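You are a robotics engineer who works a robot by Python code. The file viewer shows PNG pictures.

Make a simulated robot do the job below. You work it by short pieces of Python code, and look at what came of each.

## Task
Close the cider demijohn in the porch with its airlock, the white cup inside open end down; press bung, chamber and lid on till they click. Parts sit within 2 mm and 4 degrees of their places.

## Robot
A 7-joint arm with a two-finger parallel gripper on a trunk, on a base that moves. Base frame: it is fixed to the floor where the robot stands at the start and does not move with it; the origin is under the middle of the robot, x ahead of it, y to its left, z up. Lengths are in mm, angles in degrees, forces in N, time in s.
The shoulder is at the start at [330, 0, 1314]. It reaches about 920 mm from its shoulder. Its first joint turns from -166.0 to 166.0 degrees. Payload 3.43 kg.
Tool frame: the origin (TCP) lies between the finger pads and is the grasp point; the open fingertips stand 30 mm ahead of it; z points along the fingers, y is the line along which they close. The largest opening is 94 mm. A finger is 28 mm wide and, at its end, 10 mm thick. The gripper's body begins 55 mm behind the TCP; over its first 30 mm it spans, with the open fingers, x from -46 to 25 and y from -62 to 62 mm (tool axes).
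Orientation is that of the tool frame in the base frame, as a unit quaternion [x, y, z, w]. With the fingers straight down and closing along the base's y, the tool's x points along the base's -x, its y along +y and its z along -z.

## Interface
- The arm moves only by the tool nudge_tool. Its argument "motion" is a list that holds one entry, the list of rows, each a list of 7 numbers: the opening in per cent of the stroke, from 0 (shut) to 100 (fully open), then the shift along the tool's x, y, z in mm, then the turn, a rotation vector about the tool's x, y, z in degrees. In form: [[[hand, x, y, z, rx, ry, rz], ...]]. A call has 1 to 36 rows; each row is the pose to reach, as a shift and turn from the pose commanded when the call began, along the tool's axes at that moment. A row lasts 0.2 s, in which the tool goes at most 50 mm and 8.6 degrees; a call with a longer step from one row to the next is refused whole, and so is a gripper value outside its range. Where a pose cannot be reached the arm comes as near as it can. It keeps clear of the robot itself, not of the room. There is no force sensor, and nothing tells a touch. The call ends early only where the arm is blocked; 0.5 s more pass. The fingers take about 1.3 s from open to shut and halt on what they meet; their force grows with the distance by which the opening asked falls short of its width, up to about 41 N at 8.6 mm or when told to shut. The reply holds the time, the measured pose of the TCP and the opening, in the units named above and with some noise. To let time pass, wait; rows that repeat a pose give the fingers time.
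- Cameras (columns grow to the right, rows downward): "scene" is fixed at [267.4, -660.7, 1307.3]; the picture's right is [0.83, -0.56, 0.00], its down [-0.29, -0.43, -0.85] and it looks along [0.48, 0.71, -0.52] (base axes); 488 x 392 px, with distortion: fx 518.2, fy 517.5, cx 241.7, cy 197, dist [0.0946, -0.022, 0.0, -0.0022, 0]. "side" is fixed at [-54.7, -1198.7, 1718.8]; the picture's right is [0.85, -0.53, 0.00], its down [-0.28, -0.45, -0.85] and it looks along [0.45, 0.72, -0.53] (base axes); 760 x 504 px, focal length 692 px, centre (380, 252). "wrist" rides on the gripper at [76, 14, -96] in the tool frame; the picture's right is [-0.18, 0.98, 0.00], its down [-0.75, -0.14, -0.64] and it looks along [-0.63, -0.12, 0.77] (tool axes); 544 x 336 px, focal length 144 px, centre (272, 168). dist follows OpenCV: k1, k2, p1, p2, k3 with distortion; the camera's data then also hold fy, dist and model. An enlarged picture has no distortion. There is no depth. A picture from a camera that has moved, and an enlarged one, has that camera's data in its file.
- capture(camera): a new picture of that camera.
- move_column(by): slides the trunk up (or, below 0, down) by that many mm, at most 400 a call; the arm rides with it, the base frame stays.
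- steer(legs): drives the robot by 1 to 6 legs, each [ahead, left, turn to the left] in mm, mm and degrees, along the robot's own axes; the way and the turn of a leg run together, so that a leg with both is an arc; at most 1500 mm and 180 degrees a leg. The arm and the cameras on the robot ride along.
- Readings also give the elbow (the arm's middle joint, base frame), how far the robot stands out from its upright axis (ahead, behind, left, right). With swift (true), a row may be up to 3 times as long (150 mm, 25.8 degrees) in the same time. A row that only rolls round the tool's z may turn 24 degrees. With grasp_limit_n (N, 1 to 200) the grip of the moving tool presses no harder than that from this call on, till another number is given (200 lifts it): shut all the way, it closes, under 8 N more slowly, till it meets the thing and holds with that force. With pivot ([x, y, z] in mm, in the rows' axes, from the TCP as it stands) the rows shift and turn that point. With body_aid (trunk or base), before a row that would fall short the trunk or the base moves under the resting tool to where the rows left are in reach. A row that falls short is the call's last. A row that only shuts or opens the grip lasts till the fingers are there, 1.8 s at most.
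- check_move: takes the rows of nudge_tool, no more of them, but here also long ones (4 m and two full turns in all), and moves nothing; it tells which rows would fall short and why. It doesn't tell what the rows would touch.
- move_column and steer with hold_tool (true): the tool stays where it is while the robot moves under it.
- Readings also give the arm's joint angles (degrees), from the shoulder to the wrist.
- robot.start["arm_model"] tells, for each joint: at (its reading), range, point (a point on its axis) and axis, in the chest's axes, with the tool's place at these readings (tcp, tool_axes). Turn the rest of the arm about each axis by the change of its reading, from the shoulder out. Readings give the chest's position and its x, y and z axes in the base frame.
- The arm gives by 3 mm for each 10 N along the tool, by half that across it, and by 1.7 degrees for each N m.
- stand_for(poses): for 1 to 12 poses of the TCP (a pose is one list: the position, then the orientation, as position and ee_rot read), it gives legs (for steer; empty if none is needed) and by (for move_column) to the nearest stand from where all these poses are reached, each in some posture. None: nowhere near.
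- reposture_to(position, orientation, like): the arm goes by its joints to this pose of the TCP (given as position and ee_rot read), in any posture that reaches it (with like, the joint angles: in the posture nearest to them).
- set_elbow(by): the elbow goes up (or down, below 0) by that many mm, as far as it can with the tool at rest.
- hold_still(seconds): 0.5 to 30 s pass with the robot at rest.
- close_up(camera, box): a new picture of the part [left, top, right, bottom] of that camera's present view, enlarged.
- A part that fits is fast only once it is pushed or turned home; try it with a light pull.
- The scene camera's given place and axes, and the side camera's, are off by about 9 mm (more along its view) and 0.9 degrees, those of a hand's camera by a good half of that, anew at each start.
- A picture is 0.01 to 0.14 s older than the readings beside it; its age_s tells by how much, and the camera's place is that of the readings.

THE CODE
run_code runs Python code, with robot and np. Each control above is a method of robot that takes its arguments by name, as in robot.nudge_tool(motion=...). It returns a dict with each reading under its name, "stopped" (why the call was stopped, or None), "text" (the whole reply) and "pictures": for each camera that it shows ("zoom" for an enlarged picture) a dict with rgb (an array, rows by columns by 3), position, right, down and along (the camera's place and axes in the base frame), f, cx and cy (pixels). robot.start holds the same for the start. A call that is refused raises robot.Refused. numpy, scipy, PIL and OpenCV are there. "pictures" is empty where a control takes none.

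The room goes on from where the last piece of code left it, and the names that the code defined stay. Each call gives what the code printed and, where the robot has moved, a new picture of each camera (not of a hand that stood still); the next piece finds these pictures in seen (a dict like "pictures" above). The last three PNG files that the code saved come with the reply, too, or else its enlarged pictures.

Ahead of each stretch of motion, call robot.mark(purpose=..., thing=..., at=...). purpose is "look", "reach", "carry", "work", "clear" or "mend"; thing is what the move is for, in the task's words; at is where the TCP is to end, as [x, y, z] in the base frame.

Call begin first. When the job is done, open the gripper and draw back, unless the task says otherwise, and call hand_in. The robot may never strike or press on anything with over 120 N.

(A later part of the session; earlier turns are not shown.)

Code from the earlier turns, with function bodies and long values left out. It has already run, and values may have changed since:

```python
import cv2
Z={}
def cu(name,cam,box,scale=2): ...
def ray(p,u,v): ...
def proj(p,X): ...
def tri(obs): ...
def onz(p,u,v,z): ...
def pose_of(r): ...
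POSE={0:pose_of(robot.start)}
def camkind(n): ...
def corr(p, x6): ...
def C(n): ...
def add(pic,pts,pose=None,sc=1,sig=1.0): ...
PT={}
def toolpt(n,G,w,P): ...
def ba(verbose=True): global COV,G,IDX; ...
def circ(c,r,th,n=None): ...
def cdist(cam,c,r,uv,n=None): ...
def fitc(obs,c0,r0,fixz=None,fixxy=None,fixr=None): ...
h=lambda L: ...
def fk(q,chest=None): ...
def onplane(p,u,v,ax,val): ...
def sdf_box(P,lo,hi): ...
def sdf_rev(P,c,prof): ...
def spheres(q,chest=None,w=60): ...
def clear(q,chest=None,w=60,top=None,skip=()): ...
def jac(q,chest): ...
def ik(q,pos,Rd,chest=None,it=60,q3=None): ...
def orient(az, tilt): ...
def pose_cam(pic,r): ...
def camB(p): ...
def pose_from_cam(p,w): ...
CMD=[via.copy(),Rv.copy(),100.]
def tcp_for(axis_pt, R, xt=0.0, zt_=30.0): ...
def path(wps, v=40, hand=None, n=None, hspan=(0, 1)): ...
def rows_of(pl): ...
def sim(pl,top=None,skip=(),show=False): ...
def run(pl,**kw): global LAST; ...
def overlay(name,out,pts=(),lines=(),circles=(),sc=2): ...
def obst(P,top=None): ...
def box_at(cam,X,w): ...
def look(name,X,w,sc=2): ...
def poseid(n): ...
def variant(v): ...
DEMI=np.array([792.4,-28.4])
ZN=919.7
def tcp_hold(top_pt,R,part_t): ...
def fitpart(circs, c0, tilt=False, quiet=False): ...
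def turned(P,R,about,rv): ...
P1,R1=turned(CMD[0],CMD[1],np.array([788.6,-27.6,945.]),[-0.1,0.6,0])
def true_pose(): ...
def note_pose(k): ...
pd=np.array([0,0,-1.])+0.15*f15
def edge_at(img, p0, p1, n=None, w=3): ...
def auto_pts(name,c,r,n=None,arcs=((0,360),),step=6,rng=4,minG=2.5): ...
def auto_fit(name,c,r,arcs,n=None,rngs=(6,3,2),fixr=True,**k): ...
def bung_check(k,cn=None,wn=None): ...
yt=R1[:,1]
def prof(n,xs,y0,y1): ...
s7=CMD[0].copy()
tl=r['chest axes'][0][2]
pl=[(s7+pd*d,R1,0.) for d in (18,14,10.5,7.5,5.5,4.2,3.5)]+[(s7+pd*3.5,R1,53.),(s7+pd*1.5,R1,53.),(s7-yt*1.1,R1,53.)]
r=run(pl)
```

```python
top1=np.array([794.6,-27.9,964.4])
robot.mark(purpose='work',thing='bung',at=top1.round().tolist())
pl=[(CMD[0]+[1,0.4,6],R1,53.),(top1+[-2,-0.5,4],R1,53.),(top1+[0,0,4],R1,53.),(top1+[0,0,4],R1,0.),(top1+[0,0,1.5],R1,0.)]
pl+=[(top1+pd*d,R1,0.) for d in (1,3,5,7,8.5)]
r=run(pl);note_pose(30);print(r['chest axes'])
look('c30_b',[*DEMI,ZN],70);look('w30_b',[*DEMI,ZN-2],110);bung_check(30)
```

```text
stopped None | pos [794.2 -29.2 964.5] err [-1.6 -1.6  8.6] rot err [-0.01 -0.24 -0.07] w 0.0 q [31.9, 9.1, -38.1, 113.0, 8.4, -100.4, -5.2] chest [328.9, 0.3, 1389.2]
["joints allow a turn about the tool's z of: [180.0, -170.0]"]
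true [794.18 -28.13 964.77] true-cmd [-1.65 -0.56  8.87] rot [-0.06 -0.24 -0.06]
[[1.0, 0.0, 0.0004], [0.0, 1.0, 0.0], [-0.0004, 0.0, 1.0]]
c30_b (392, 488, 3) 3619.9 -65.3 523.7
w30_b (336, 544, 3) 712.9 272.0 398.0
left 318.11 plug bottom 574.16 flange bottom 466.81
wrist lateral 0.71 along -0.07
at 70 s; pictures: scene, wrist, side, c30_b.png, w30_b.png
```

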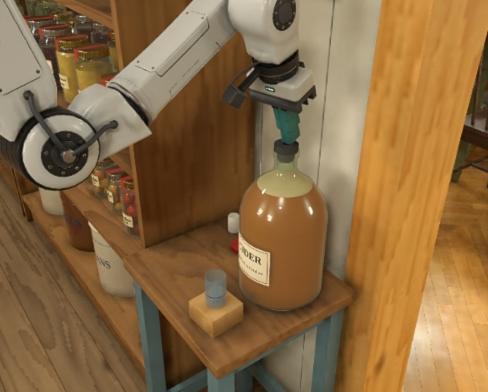

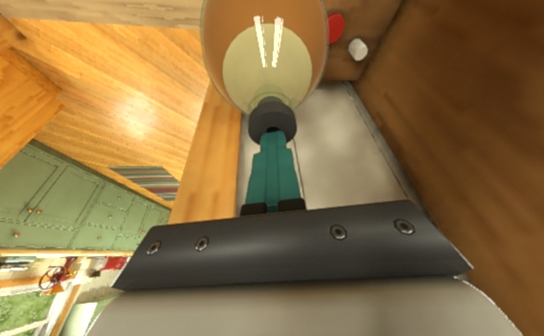

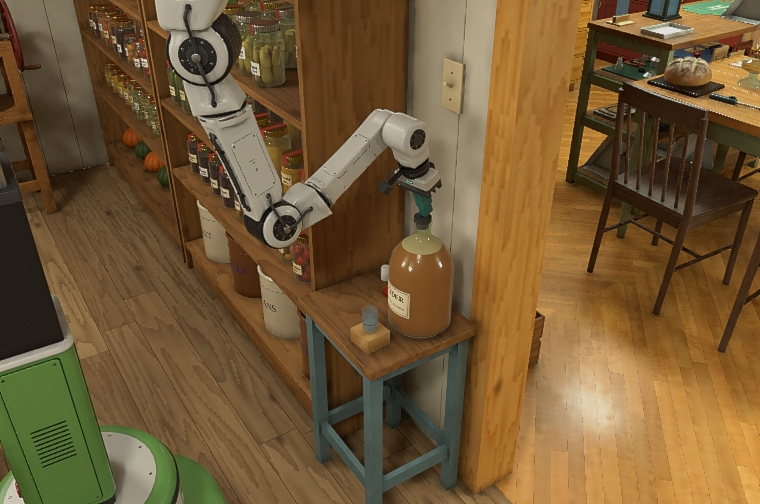

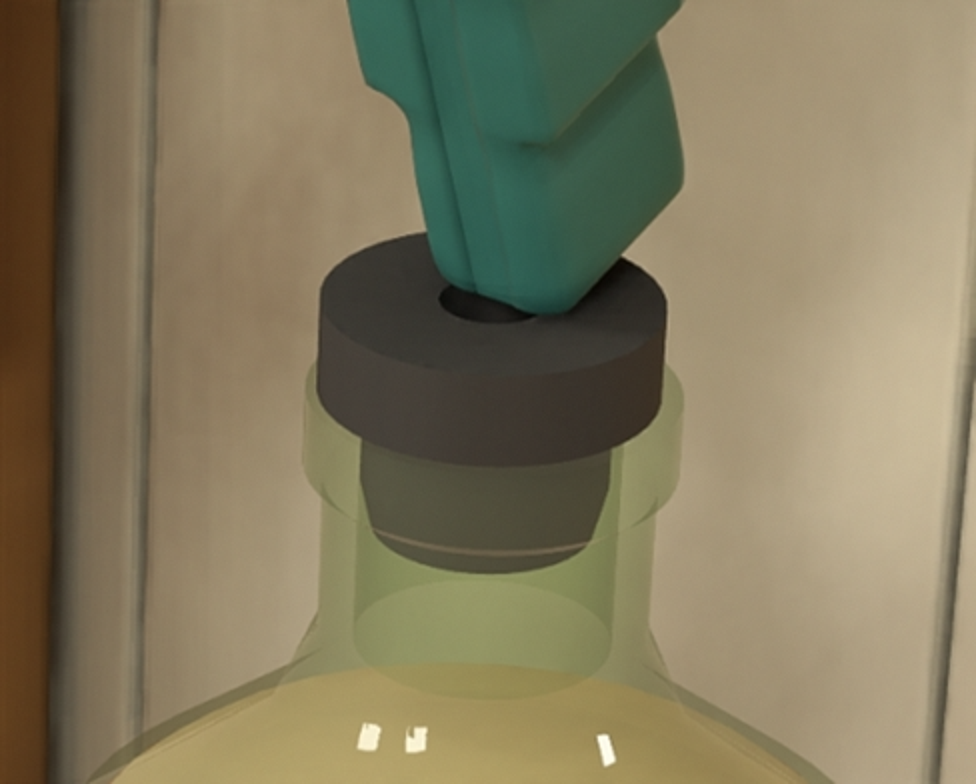

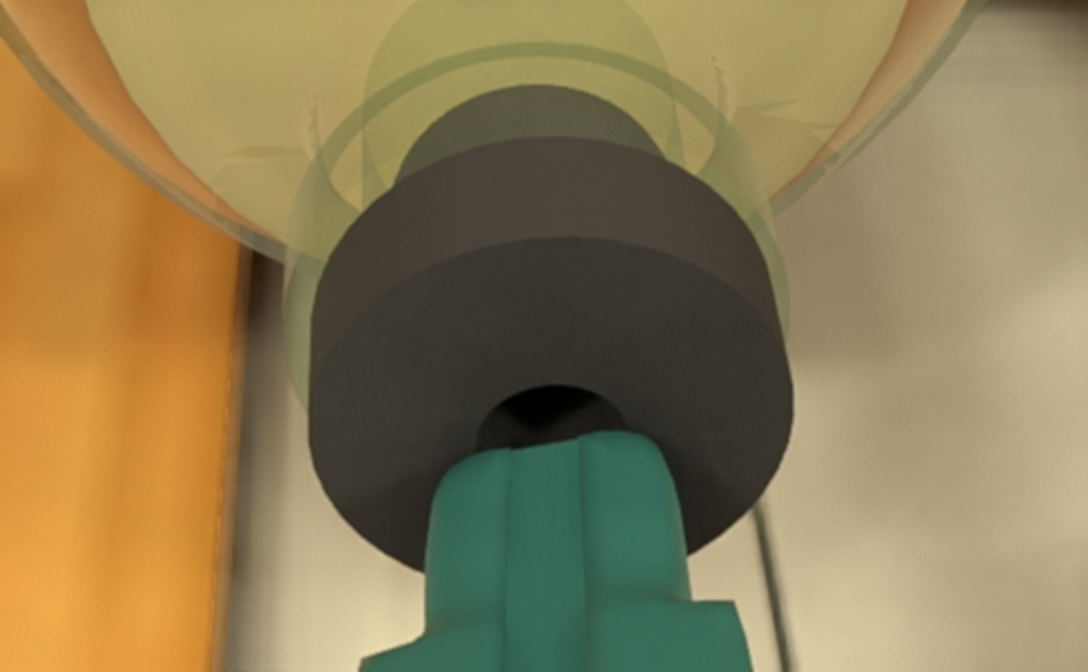

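```python
g5=np.array([788.0,-29.1,955.8])-yt*2.5
robot.mark(purpose='work',thing='bung',at=g5.round().tolist())
pl=[(top1+pd*d,R1,0.) for d in (6,3.5,1,-1.5,-3.5)]+[(top1+pd*-3.5,R1,58.),(g5+[3,1.5,7],R1,58.),(g5+[0.5,0.2,2],R1,58.),(g5,R1,58.)]
r=run(pl);note_pose(31)
look('c31_b',[*DEMI,ZN],70);look('w31_b',[*DEMI,ZN-2],110);bung_check(31)
def bung_in_tool(k):
    n=f'w{k}_b';b=auto_fit(n,[792.8,-28.3,931],6.55,[(-100,100)],rngs=(12,8,5,3,2),fixr=False);t,R,_=POSE[k];return R.T@(b[0]-t)
for k in (21,23,26,27,31): print(k,bung_in_tool(k))
```

```text
stopped None | pos [789.  -32.6 955.1] err [ 0.4 -1.1 -0.7] rot err [ 0.08 -0.12 -0.05] w 54.2 q [32.3, 7.7, -37.5, 113.0, 7.9, -99.7, -6.5] chest [330.0, -0.3, 1387.3]
["joints allow a turn about the tool's z of: [180.0, -170.0]"]
true [786.74 -31.39 954.09] true-cmd [-1.91  0.12 -1.71] rot [ 0.02  0.14 -0.03]
c31_b (392, 488, 3) 3619.9 -65.3 523.7
w31_b (336, 544, 3) 712.3 257.2 326.1
left 318.1 plug bottom 574.02 flange bottom 466.73
wrist lateral 4.03 along 7.08
21 [ 4.13 -0.13 23.66]
23 [ 4.99 -0.09 23.2 ]
26 [ 4.82 -0.08 23.41]
27 [ 3.87 -0.2  22.54]
31 [ 4.73  2.24 22.81]
at 73 s; pictures: scene, wrist, side, c31_b.png, w31_b.png
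```

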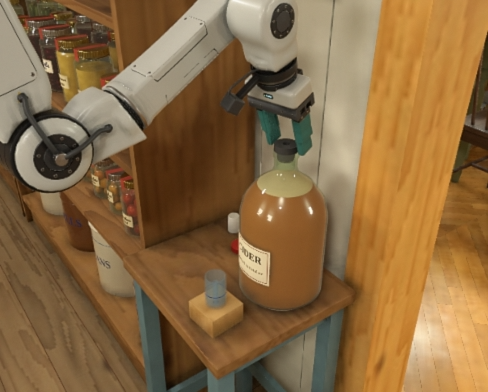

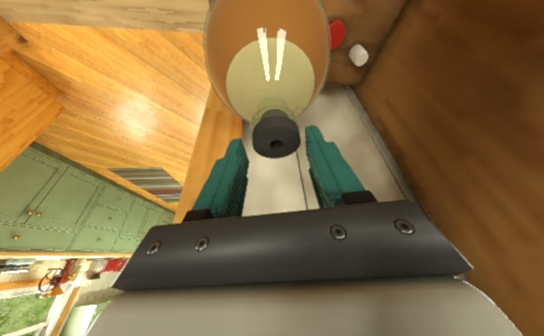

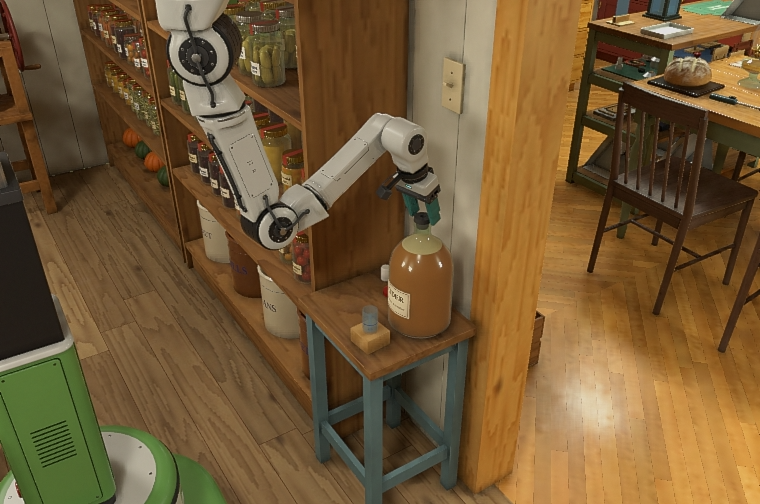

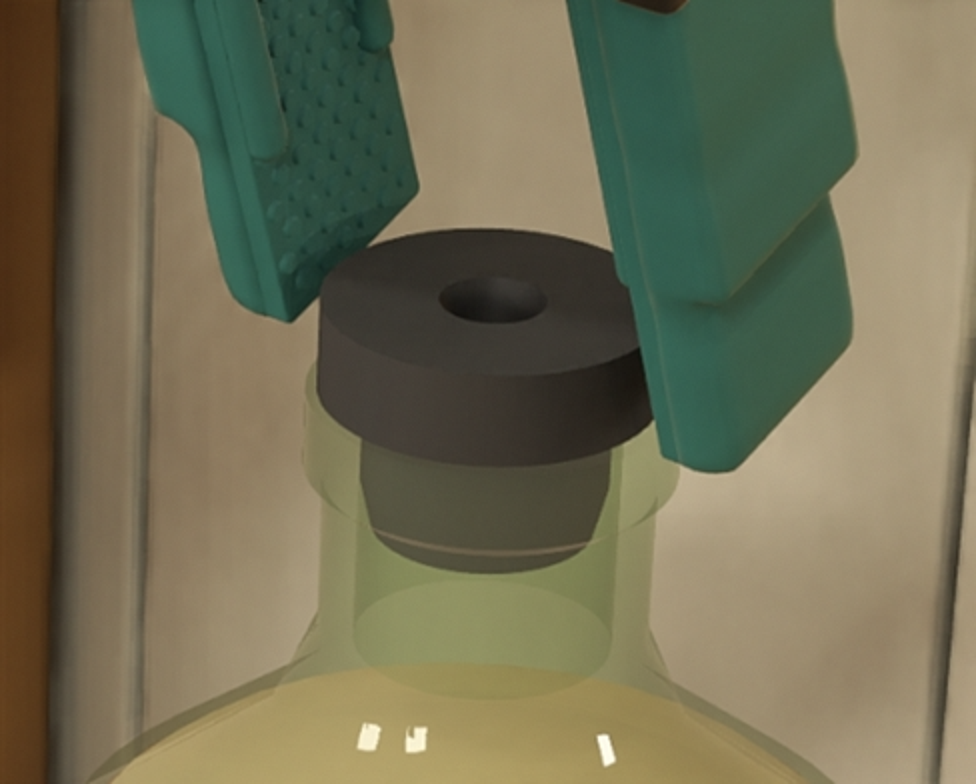

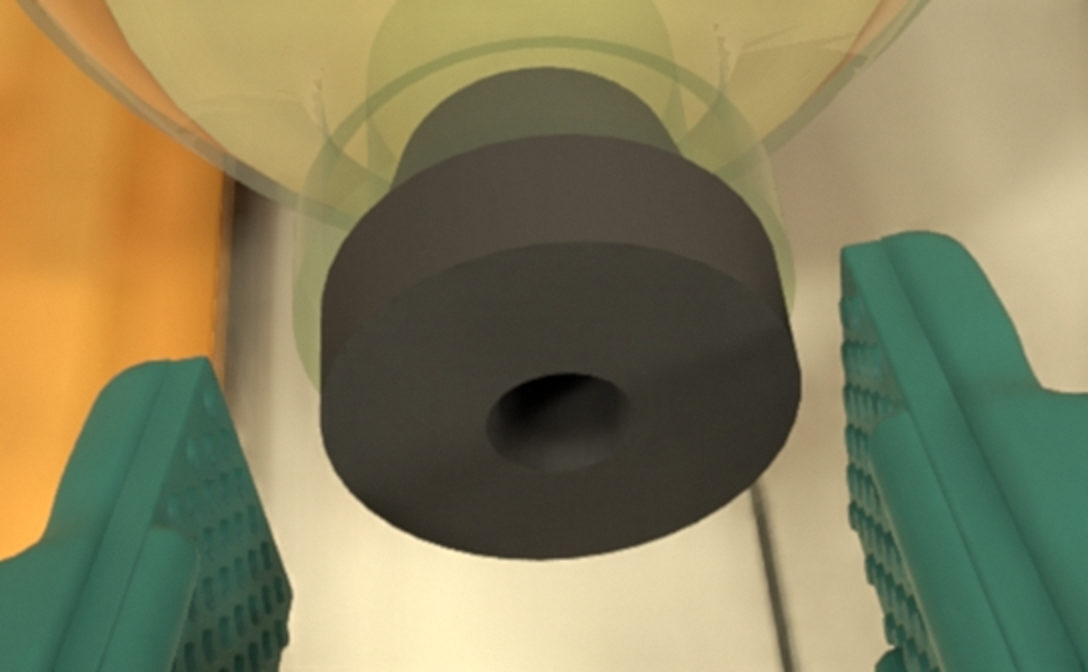

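```python
robot.mark(purpose='work',thing='bung',at=CMD[0].round().tolist())
r=run([(CMD[0],R1,45.1)],grasp_limit_n=2);note_pose(32)
look('c32_b',[*DEMI,ZN],70);look('w32_b',[*DEMI,ZN-2],110);bung_check(32);print(bung_in_tool(32))
```

```text
stopped None | pos [789.1 -32.3 955.5] err [ 0.5 -0.8 -0.3] rot err [ 0.07 -0.   -0.05] w 42.8 q [32.2, 7.8, -37.5, 113.0, 8.0, -99.8, -6.5] chest [330.0, -0.3, 1387.3]
["joints allow a turn about the tool's z of: [180.0, -170.0]"]
true [786.96 -31.12 954.48] true-cmd [-1.69  0.39 -1.32] rot [0.02 0.21 0.01]
c32_b (392, 488, 3) 3619.9 -65.3 523.7
w32_b (336, 544, 3) 712.3 257.2 326.1
left 318.58 plug bottom 574.15 flange bottom 466.91
wrist lateral 2.61 along 3.23
[ 4.89  1.9  23.17]
at 75 s; pictures: scene, wrist, side, c32_b.png, w32_b.png
```

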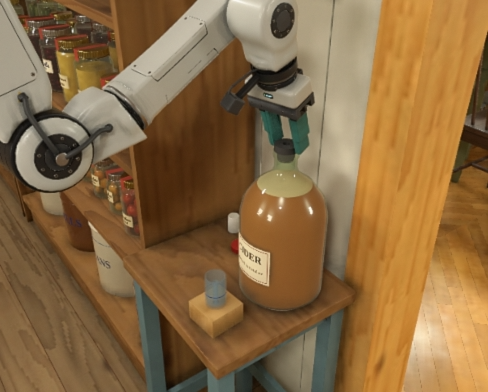

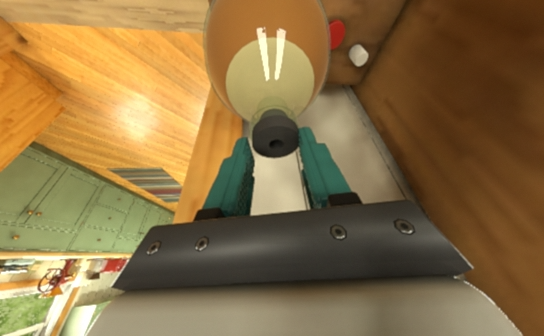

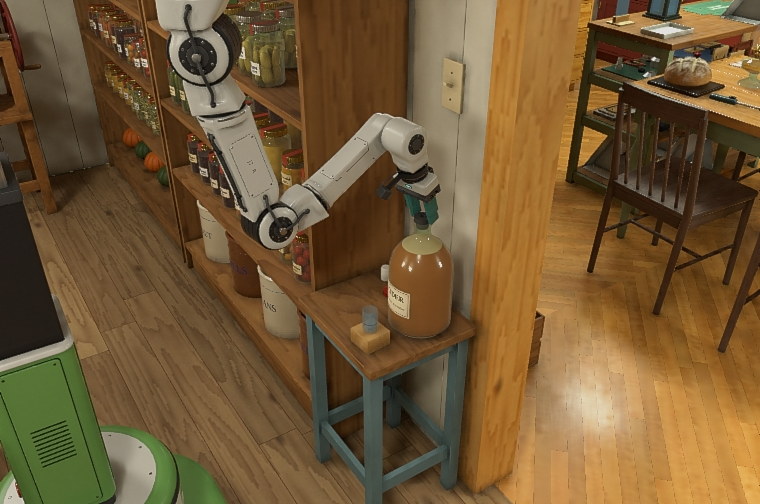

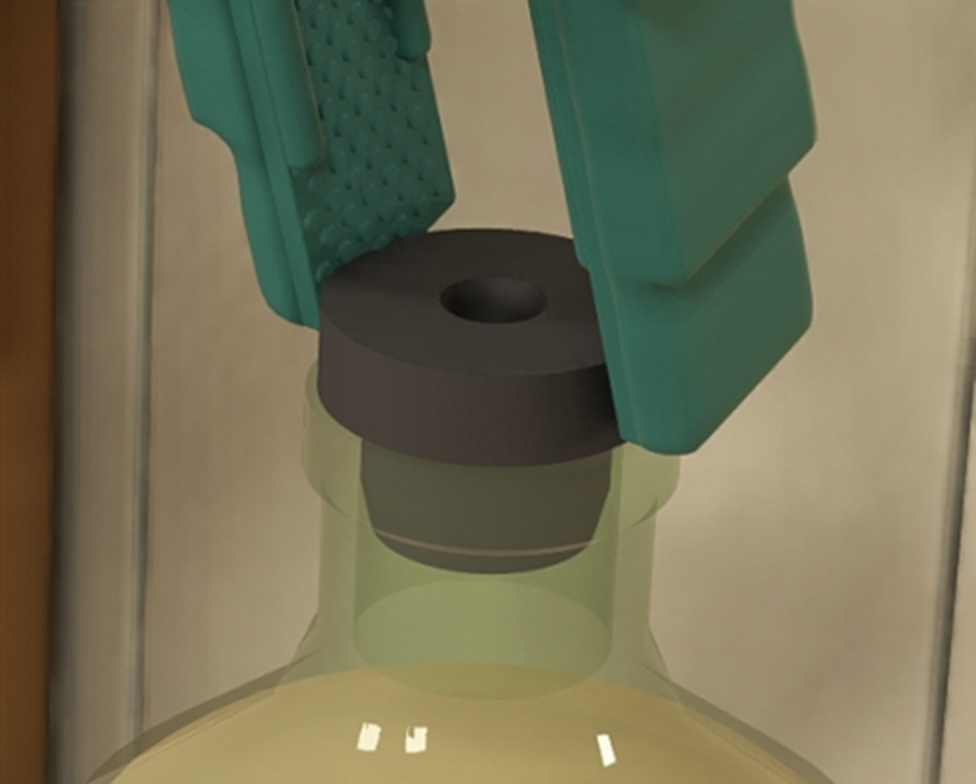

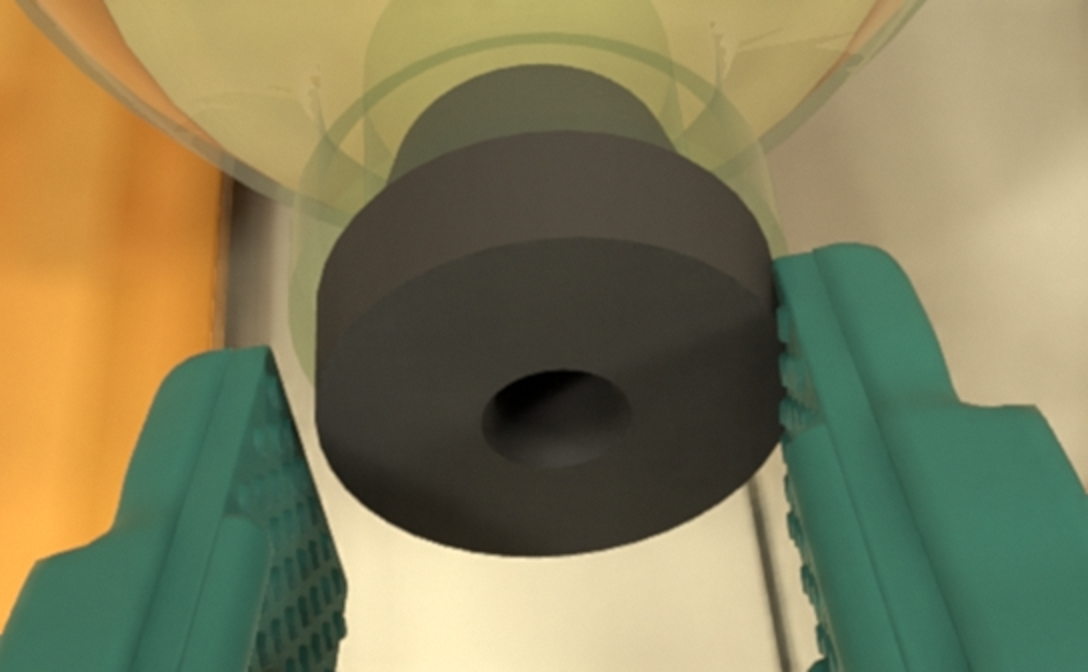

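```python
r=run([(CMD[0],R1,43.8)]);note_pose(33)
look('c33_b',[*DEMI,ZN],70);look('w33_b',[*DEMI,ZN-2],110);bung_check(33);print(bung_in_tool(33))
```

```text
stopped None | pos [788.8 -31.6 956.2] err [ 0.2 -0.1  0.4] rot err [ 0.18  0.01 -0.03] w 39.0 q [32.3, 7.7, -37.5, 113.1, 8.1, -99.8, -6.6] chest [330.0, -0.1, 1387.4]
["joints allow a turn about the tool's z of: [180.0, -170.0]"]
true [788.2  -31.2  956.13] true-cmd [-0.45  0.32  0.33] rot [ 0.22 -0.02  0.06]
c33_b (392, 488, 3) 3619.9 -65.3 523.7
w33_b (336, 544, 3) 712.3 257.2 340.9
left 328.29 plug bottom 577.77 flange bottom 470.84
wrist lateral -0.93 along 0.19
[ 3.49 -0.14 25.42]
at 76 s; pictures: scene, wrist, side, c33_b.png, w33_b.png
```

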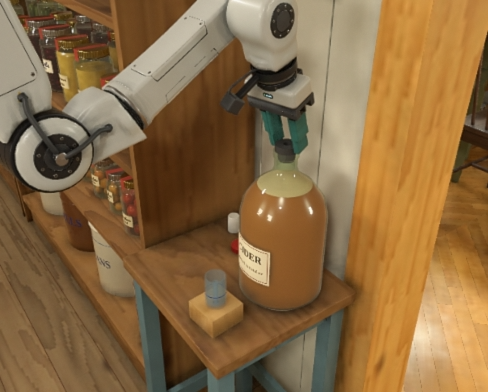

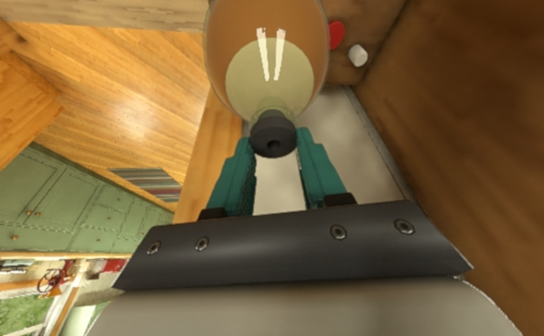

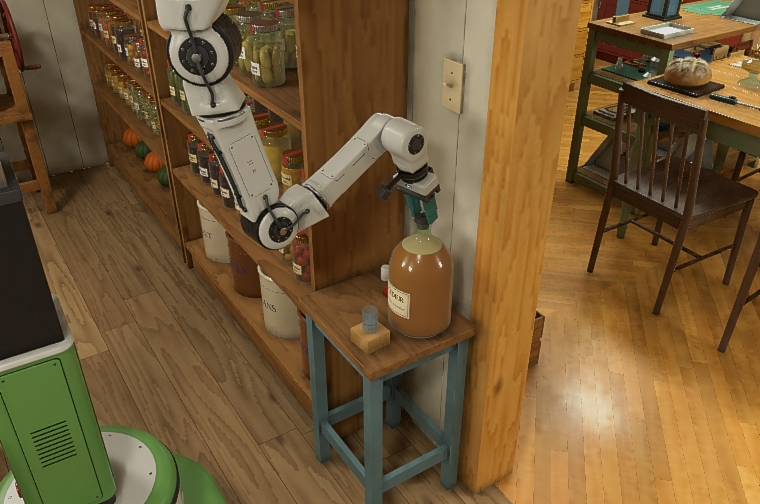

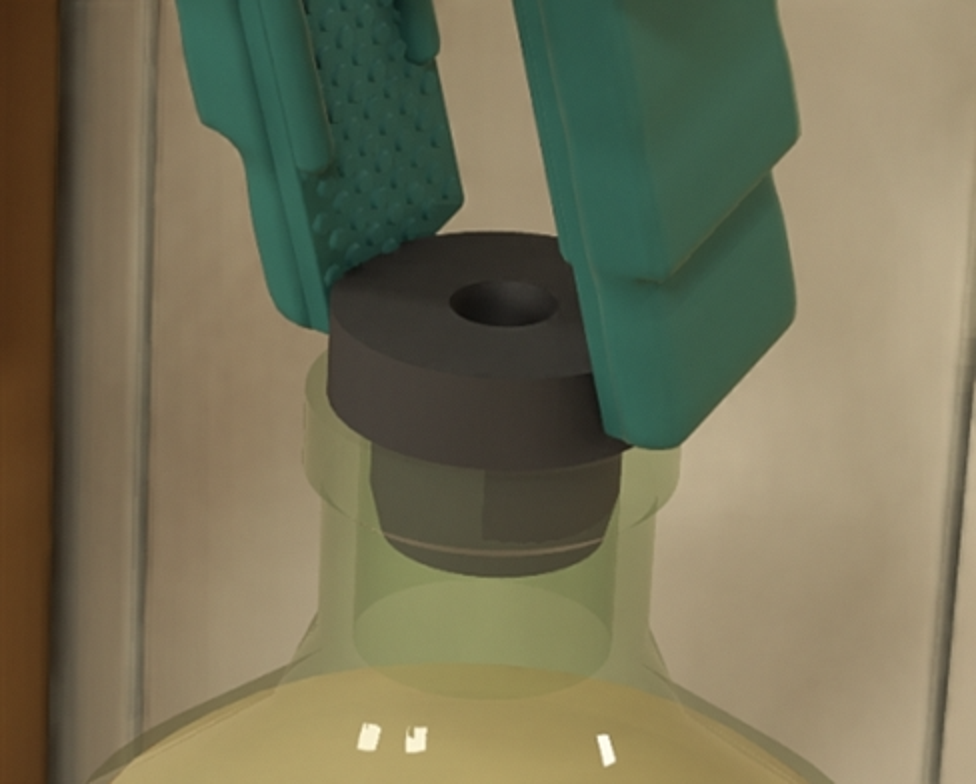

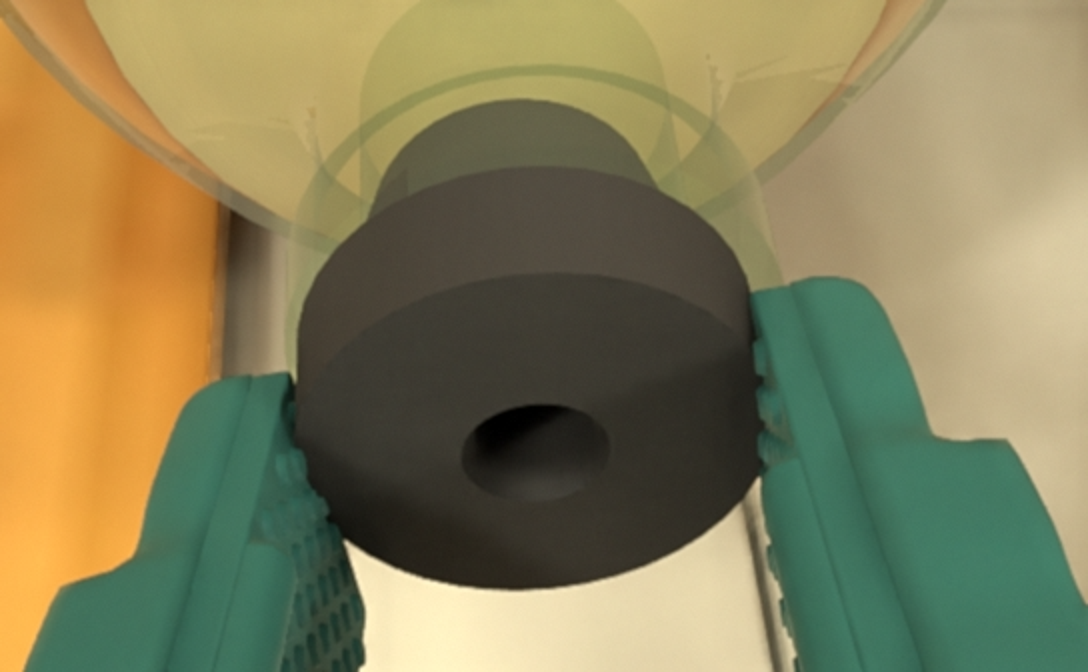

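```python
s8=CMD[0].copy()
robot.mark(purpose='work',thing='bung',at=s8.round().tolist())
r=run([(s8,R1,0.)]+[(s8+pd*d,R1,0.) for d in (1.5,3.5,6,8,10)],grasp_limit_n=200);note_pose(34)
look('c34_b',[*DEMI,ZN],70);look('w34_b',[*DEMI,ZN-2],110);bung_check(34)
```

```text
stopped None | pos [788.8 -31.6 956.2] err [-1.3 -0.5 10.4] rot err [ 0.29 -0.09  0.1 ] w 37.9 q [32.2, 7.8, -37.3, 112.8, 8.2, -99.6, -6.6] chest [329.6, -0.5, 1388.3]
["joints allow a turn about the tool's z of: [180.0, -170.0]"]
true [788.23 -31.16 956.01] true-cmd [-1.86 -0.03 10.21] rot [ 0.3  -0.05  0.08]
c34_b (392, 488, 3) 3619.9 -65.3 523.7
w34_b (336, 544, 3) 712.3 257.2 340.9
left 329.02 plug bottom 577.9 flange bottom 470.19
wrist lateral -0.94 along 0.1
at 77 s; pictures: scene, wrist, side, c34_b.png, w34_b.png
```

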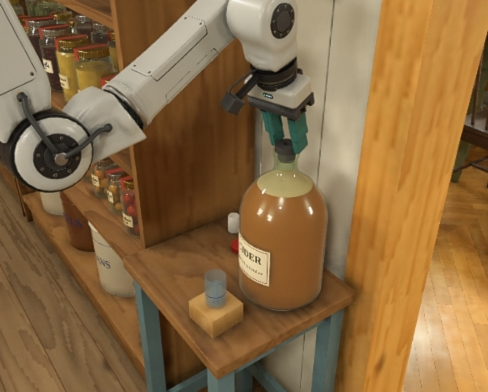

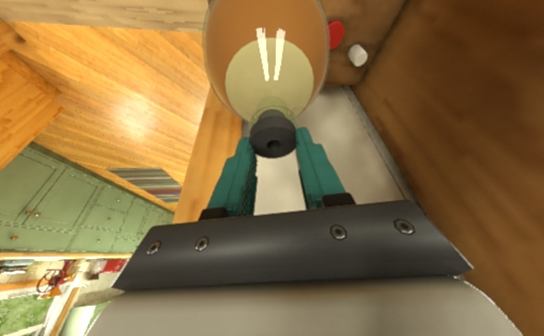

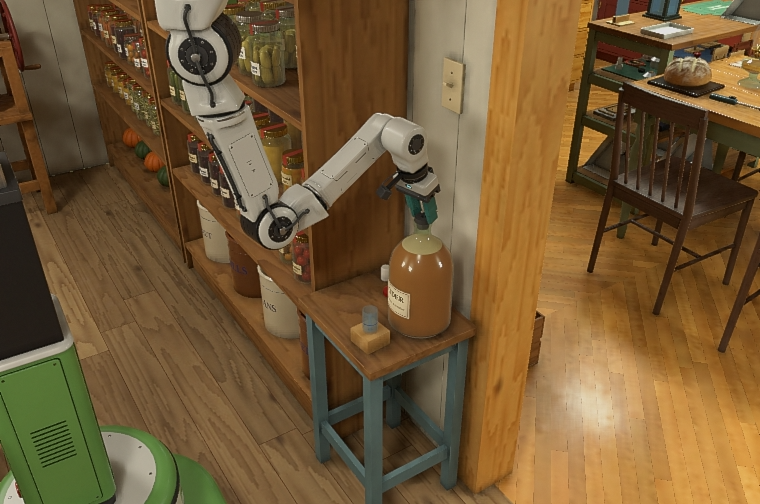

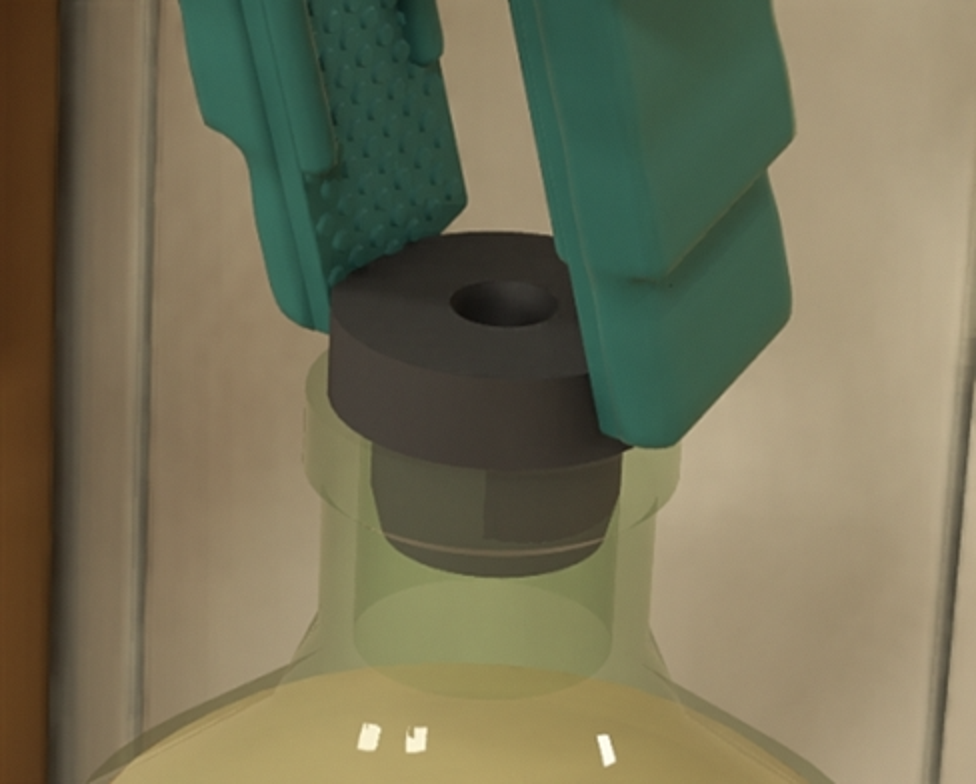

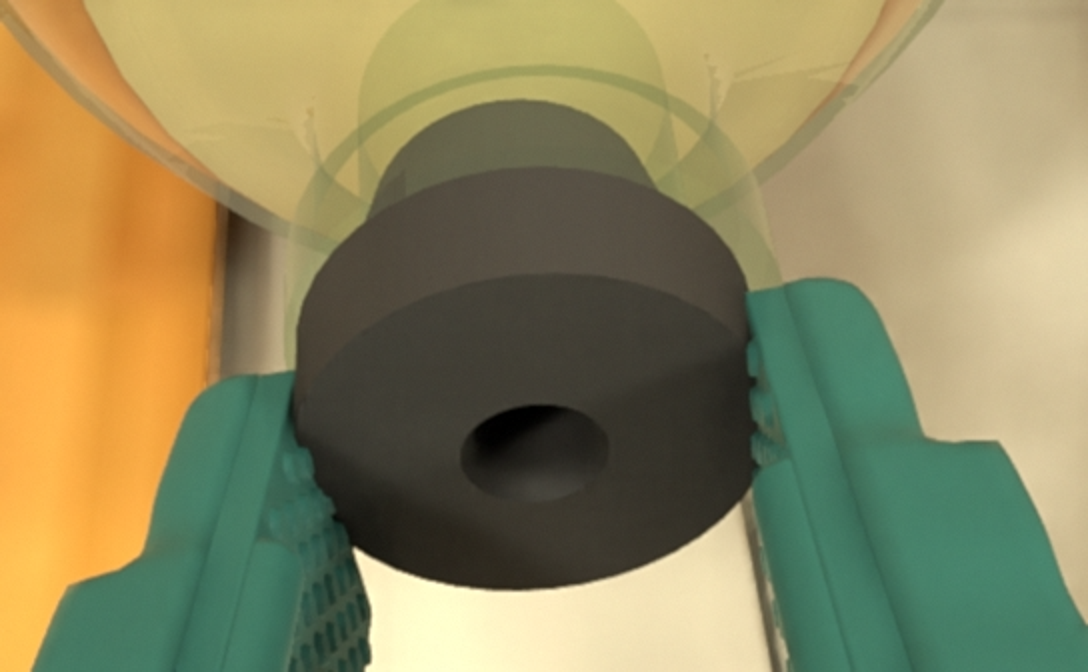

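```python
def feats(n):
    im=Z[n]['rgb'];o=[]
    for p0,p1,ax,w in (((305,370),(335,370),0,4),((350,465),(372,465),0,3),((598,465),(618,465),0,3),((360,510),(380,510),0,2),((590,510),(612,510),0,2),((430,299),(450,299),0,1),((490,268),(490,286),1,4),((490,562),(490,586),1,5),((308,560),(332,560),0,8),((640,570),(665,570),0,8)):
        o.append(edge_at(im,p0,p1,w=w)[ax])
    return np.array(o)
ref=feats('c29_b');print(ref)
for n in ['c21_b','c22_b','c27_b','c28_b','c30_b','c31_b','c32_b']: print(n,(feats(n)-ref).round(2))
# how far the hand moved between the pictures 31 and 32, from the background in the wrist pictures
def shift(a,b,box):
    A=cv2.cvtColor(Z[a]['rgb'],cv2.COLOR_RGB2GRAY).astype(np.float32)[box[1]:box[3],box[0]:box[2]];B=cv2.cvtColor(Z[b]['rgb'],cv2.COLOR_RGB2GRAY).astype(np.float32)[box[1]:box[3],box[0]:box[2]]
    M=np.eye(2,3,dtype=np.float32);cv2.findTransformECC(A,B,M,cv2.MOTION_TRANSLATION);return M[:,2]
print('neck',shift('w31_b','w32_b',(140,5,195,60)),shift('w31_b','w32_b',(340,5,400,60)),'bung',shift('w31_b','w32_b',(200,230,360,300)),shift('w31_b','w32_b',(230,170,330,245)))
```

```text
[316.61 359.81 610.49 366.71 601.4  438.86 277.18 574.16 319.83 652.04]
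c21_b [-0.1  -0.1  -0.17  0.1  -0.1  -0.23 -0.54 -0.45 -0.03 -0.27]
c22_b [ 0.   -0.04 -0.15  0.08 -0.15  0.27 -0.58 -0.57 -0.2  -0.3 ]
c27_b [2.5  2.   2.3  2.28 2.63 2.49 0.91 0.12 0.5  0.31]
c28_b [ 0.07 -0.01  0.01 -0.06  0.08  0.    0.23  0.01  0.2   0.  ]
c30_b [0.11 0.17 0.11 0.13 0.49 0.12 6.44 0.   0.06 0.11]
c31_b [ 0.1   0.17  0.17  0.21  0.41  0.21 -0.54 -0.13  0.07 -0.01]
c32_b [ 1.04  0.82  0.86  0.79  1.1   1.24 -0.1  -0.01  0.2  -0.06]
neck [-1.77 -2.06] [-1.59 -1.05] bung [-2.36 -1.45] [-2.99 -1.62]
at 77 s; pictures: none, as the robot has not moved
```

```python
s9=s8+yt*1.3+[0,0,0.2]
robot.mark(purpose='work',thing='bung',at=s9.round().tolist())
pl=[(s8+pd*d,R1,0.) for d in (6,2.5,0)]+[(s9+[0,0,0.5],R1,0.)]*2+[(s9+pd*d,R1,0.) for d in (1.5,4,6.5,9,11)]
r=run(pl);note_pose(35)
look('c35_b',[*DEMI,ZN],70);look('w35_b',[*DEMI,ZN-2],110);bung_check(35)
ch0=fitc([('c_cham',h([(500,722),(332,625),(672,605),(400,700),(600,700)]))],[641,-35,657.3],19,fixz=PT['blkRt'][2]);print('chamber bottom',ch0,(PT['blkRt']+PT['blkLt'])/2)
print('top',fitc([('c_cham',h([(312,190),(665,182),(490,69),(490,305)]))],[*ch0[0][:2],717],19,fixxy=ch0[0][:2]))
```

```text
stopped None | pos [788.9 -31.6 956.2] err [-1.  -1.8 11.2] rot err [ 0.29 -0.09  0.1 ] w 37.9 q [31.9, 7.7, -37.1, 112.8, 8.1, -99.6, -6.6] chest [329.6, -0.6, 1388.3]
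["joints allow a turn about the tool's z of: [180.0, -170.0]"]
true [788.28 -31.21 956.05] true-cmd [-1.63 -1.38 11.05] rot [ 0.27 -0.08  0.02]
c35_b (392, 488, 3) 3619.9 -65.3 523.7
w35_b (336, 544, 3) 712.3 257.2 340.9
left 329.6 plug bottom 577.68 flange bottom 469.97
wrist lateral -0.96 along 0.27
chamber bottom (array([641.05, -34.66, 658.29]), np.float64(18.97304037331271), np.float64(0.5408106375638978)) [640.76 -35.44 658.3 ]
top (array([641.05, -34.66, 717.94]), np.float64(19.121477519225866), np.float64(1.2835995543642427))
at 79 s; pictures: scene, wrist, side, c35_b.png, w35_b.png
```

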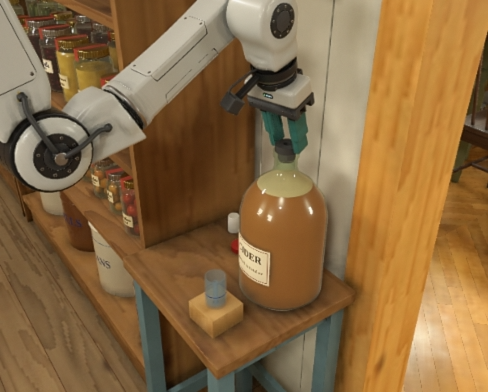

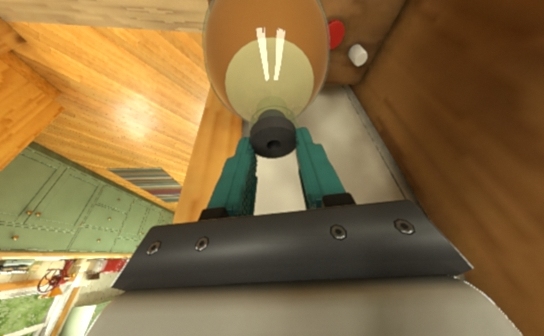

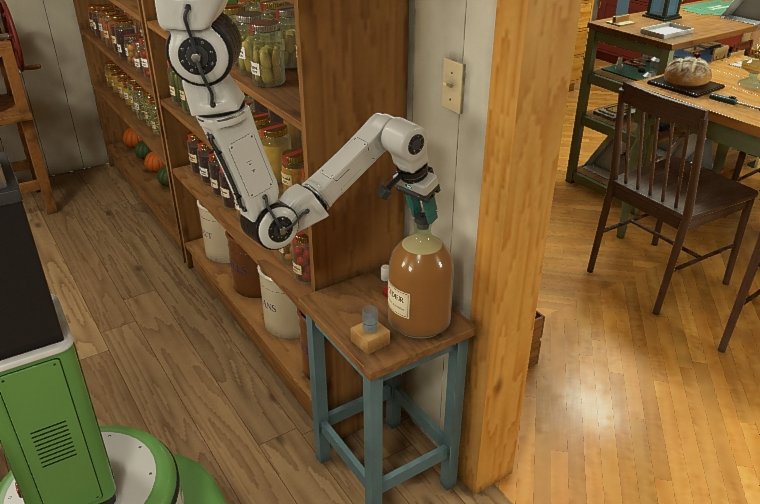

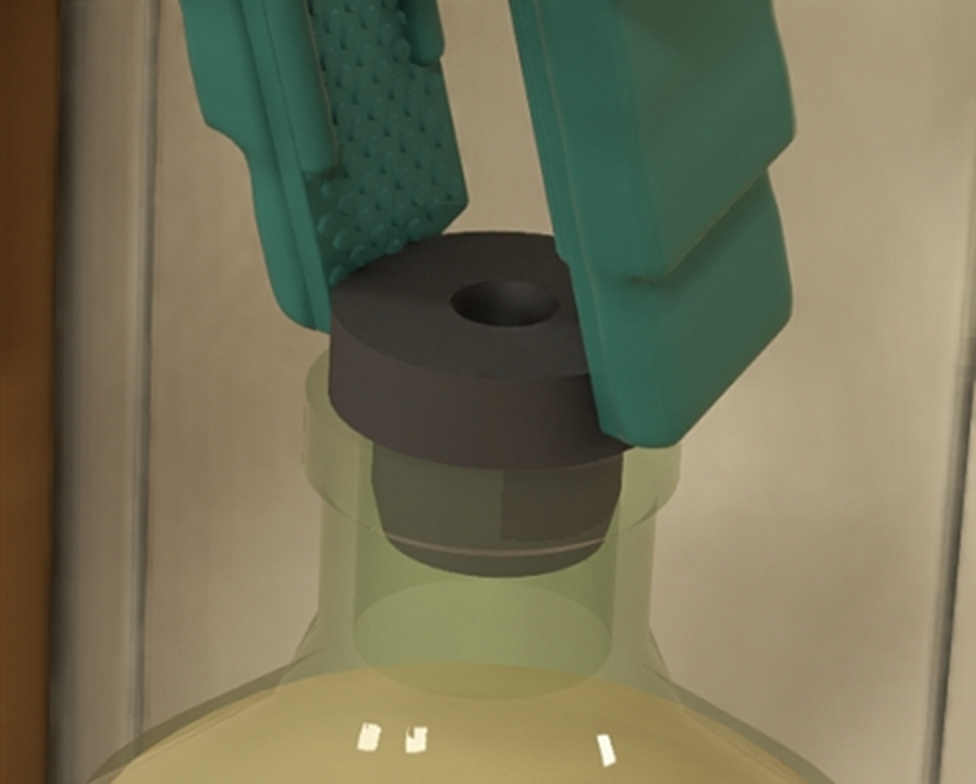

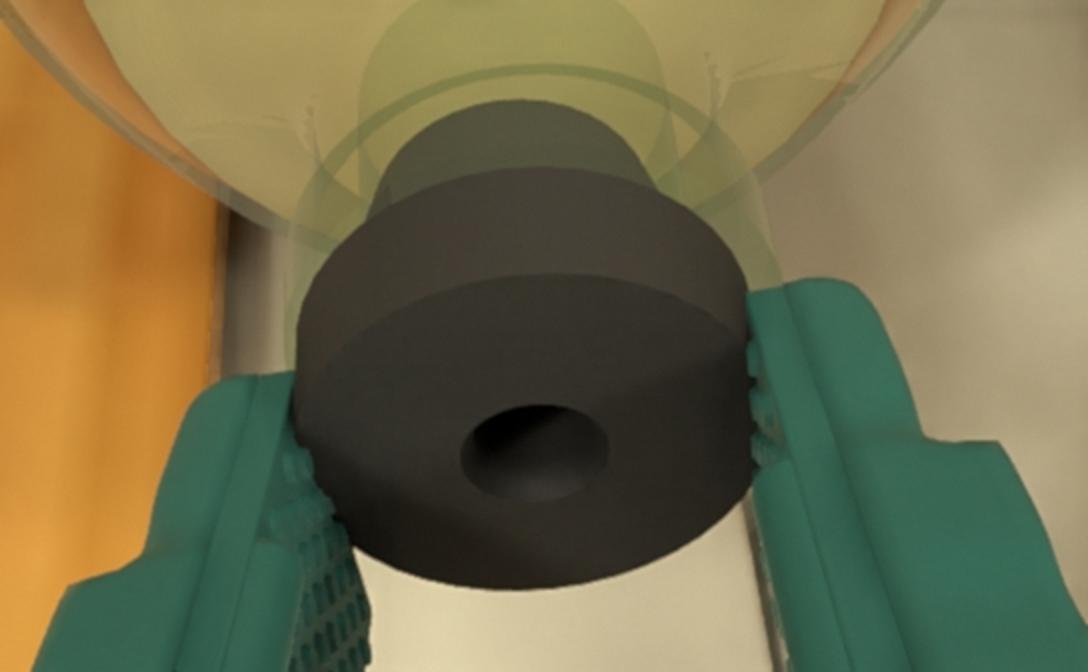

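```python
robot.mark(purpose='work',thing='bung',at=(s8+[0,0,3]).round().tolist())
s10=s8+yt*0.7
r=run([(s10+pd*d,R1,0.) for d in (8,5,3,1.5)])
r=run([(s10+[0,0,z],R1,0.) for z in (-1,-0.6,-0.2,0.4,1.1,1.8,2.5)],grasp_limit_n=2);note_pose(36)
look('c36_b',[*DEMI,ZN],70);look('w36_b',[*DEMI,ZN-2],110);bung_check(36)
```

```text
stopped None | pos [788.9 -31.6 956.2] err [ 0.2 -0.8  1.9] rot err [ 0.29 -0.09  0.1 ] w 37.9 q [31.8, 7.7, -37.0, 113.0, 8.1, -99.8, -6.6] chest [330.3, 0.8, 1388.7]
["joints allow a turn about the tool's z of: [180.0, -170.0]"]
stopped None | pos [789.5 -32.2 959. ] err [ 1.  -1.4  0.7] rot err [ 0.29 -0.09  0.1 ] w 38.4 q [31.7, 7.9, -37.0, 113.3, 8.2, -100.2, -6.4] chest [330.4, 0.7, 1388.9]
["joints allow a turn about the tool's z of: [180.0, -170.0]"]
true [788.67 -31.47 960.09] true-cmd [ 0.21 -0.63  1.79] rot [ 0.18 -0.    0.1 ]
c36_b (392, 488, 3) 3619.9 -65.3 523.7
w36_b (336, 544, 3) 712.3 257.2 355.8
left 332.28 plug bottom 580.78 flange bottom 460.05
wrist lateral -3.79 along 1.03
at 82 s; pictures: scene, wrist, side, c36_b.png, w36_b.png
```

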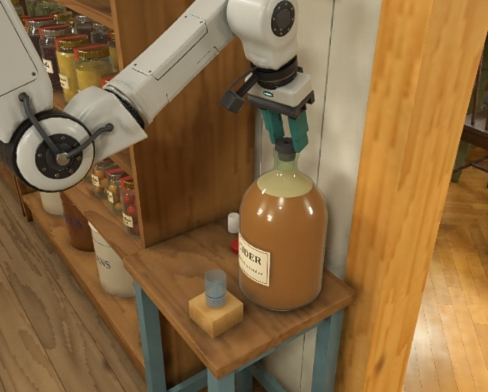

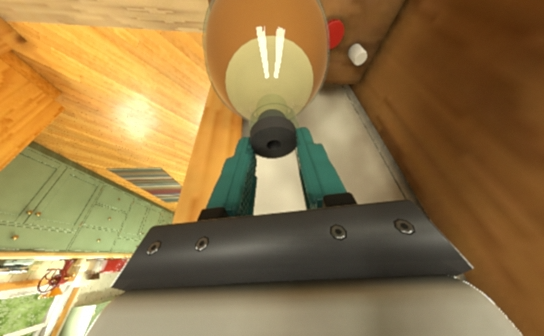

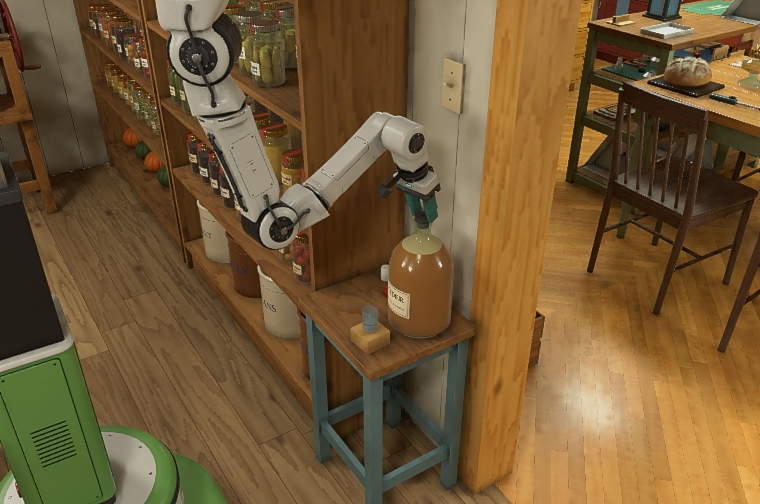

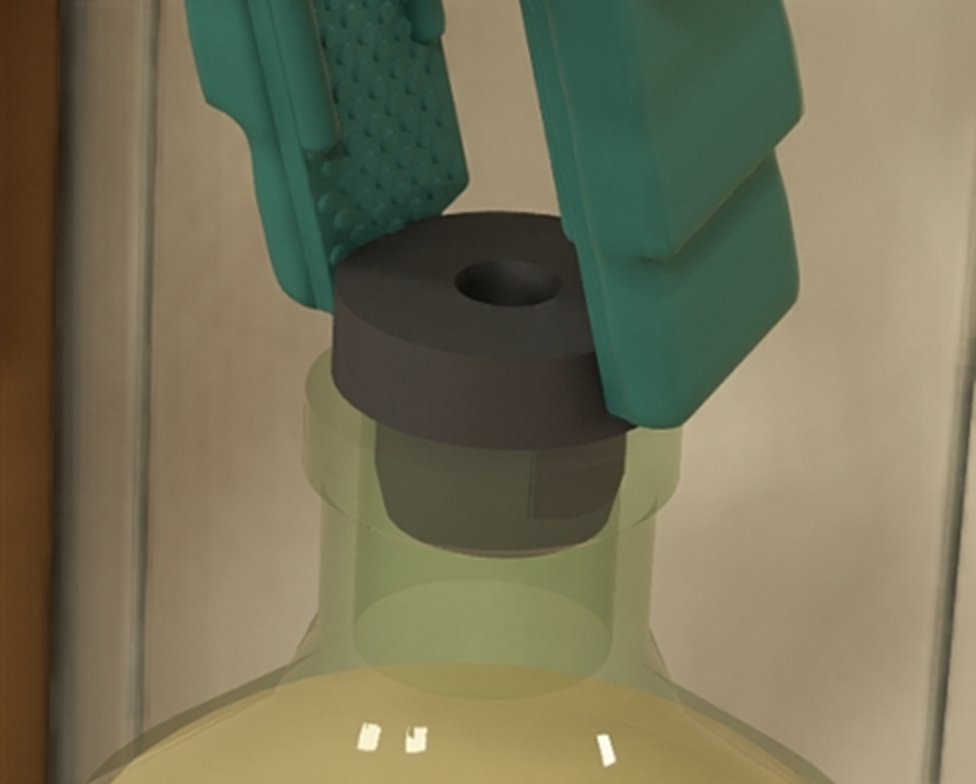

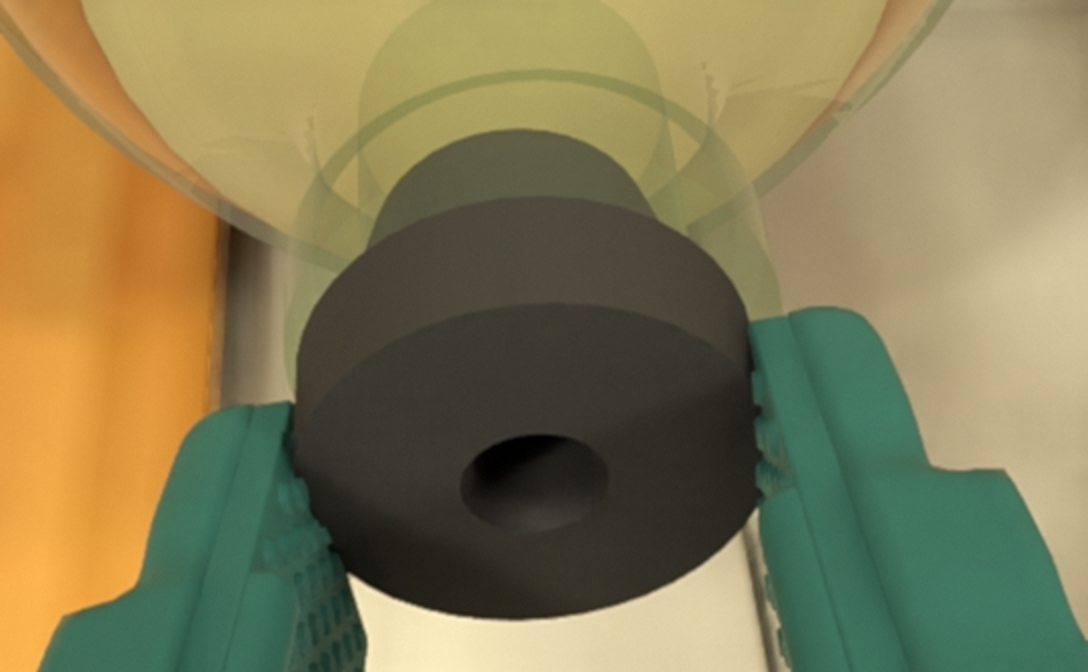

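```python
c1_=CMD[0]+[-1.0,1.2,0]
robot.mark(purpose='work',thing='bung',at=(c1_+[0,0,-3]).round().tolist())
r=run([(c1_,R1,0.),(c1_+[0,0,-0.8],R1,0.),(c1_+[0,0,-1.6],R1,0.)],grasp_limit_n=200);note_pose(37)
look('c37_b',[*DEMI,ZN],70);look('w37_b',[*DEMI,ZN-2],110);print(feats('c37_b')[:5]-ref[:5])
```

```text
stopped None | pos [788.5 -30.  957.2] err [ 1.  -0.4  0.5] rot err [ 0.18 -0.1   0.08] w 37.8 q [31.7, 7.5, -37.0, 113.4, 7.9, -100.0, -6.5] chest [330.5, 0.7, 1388.9]
["joints allow a turn about the tool's z of: [180.0, -170.0]"]
true [786.93 -29.75 957.25] true-cmd [-0.53 -0.11  0.56] rot [ 0.15 -0.04  0.02]
c37_b (392, 488, 3) 3619.9 -65.3 523.7
w37_b (336, 544, 3) 712.3 267.1 340.9
[-2.47 -2.19 -2.28 -0.09 -4.48]
at 83 s; pictures: scene, wrist, side, c37_b.png, w37_b.png
```

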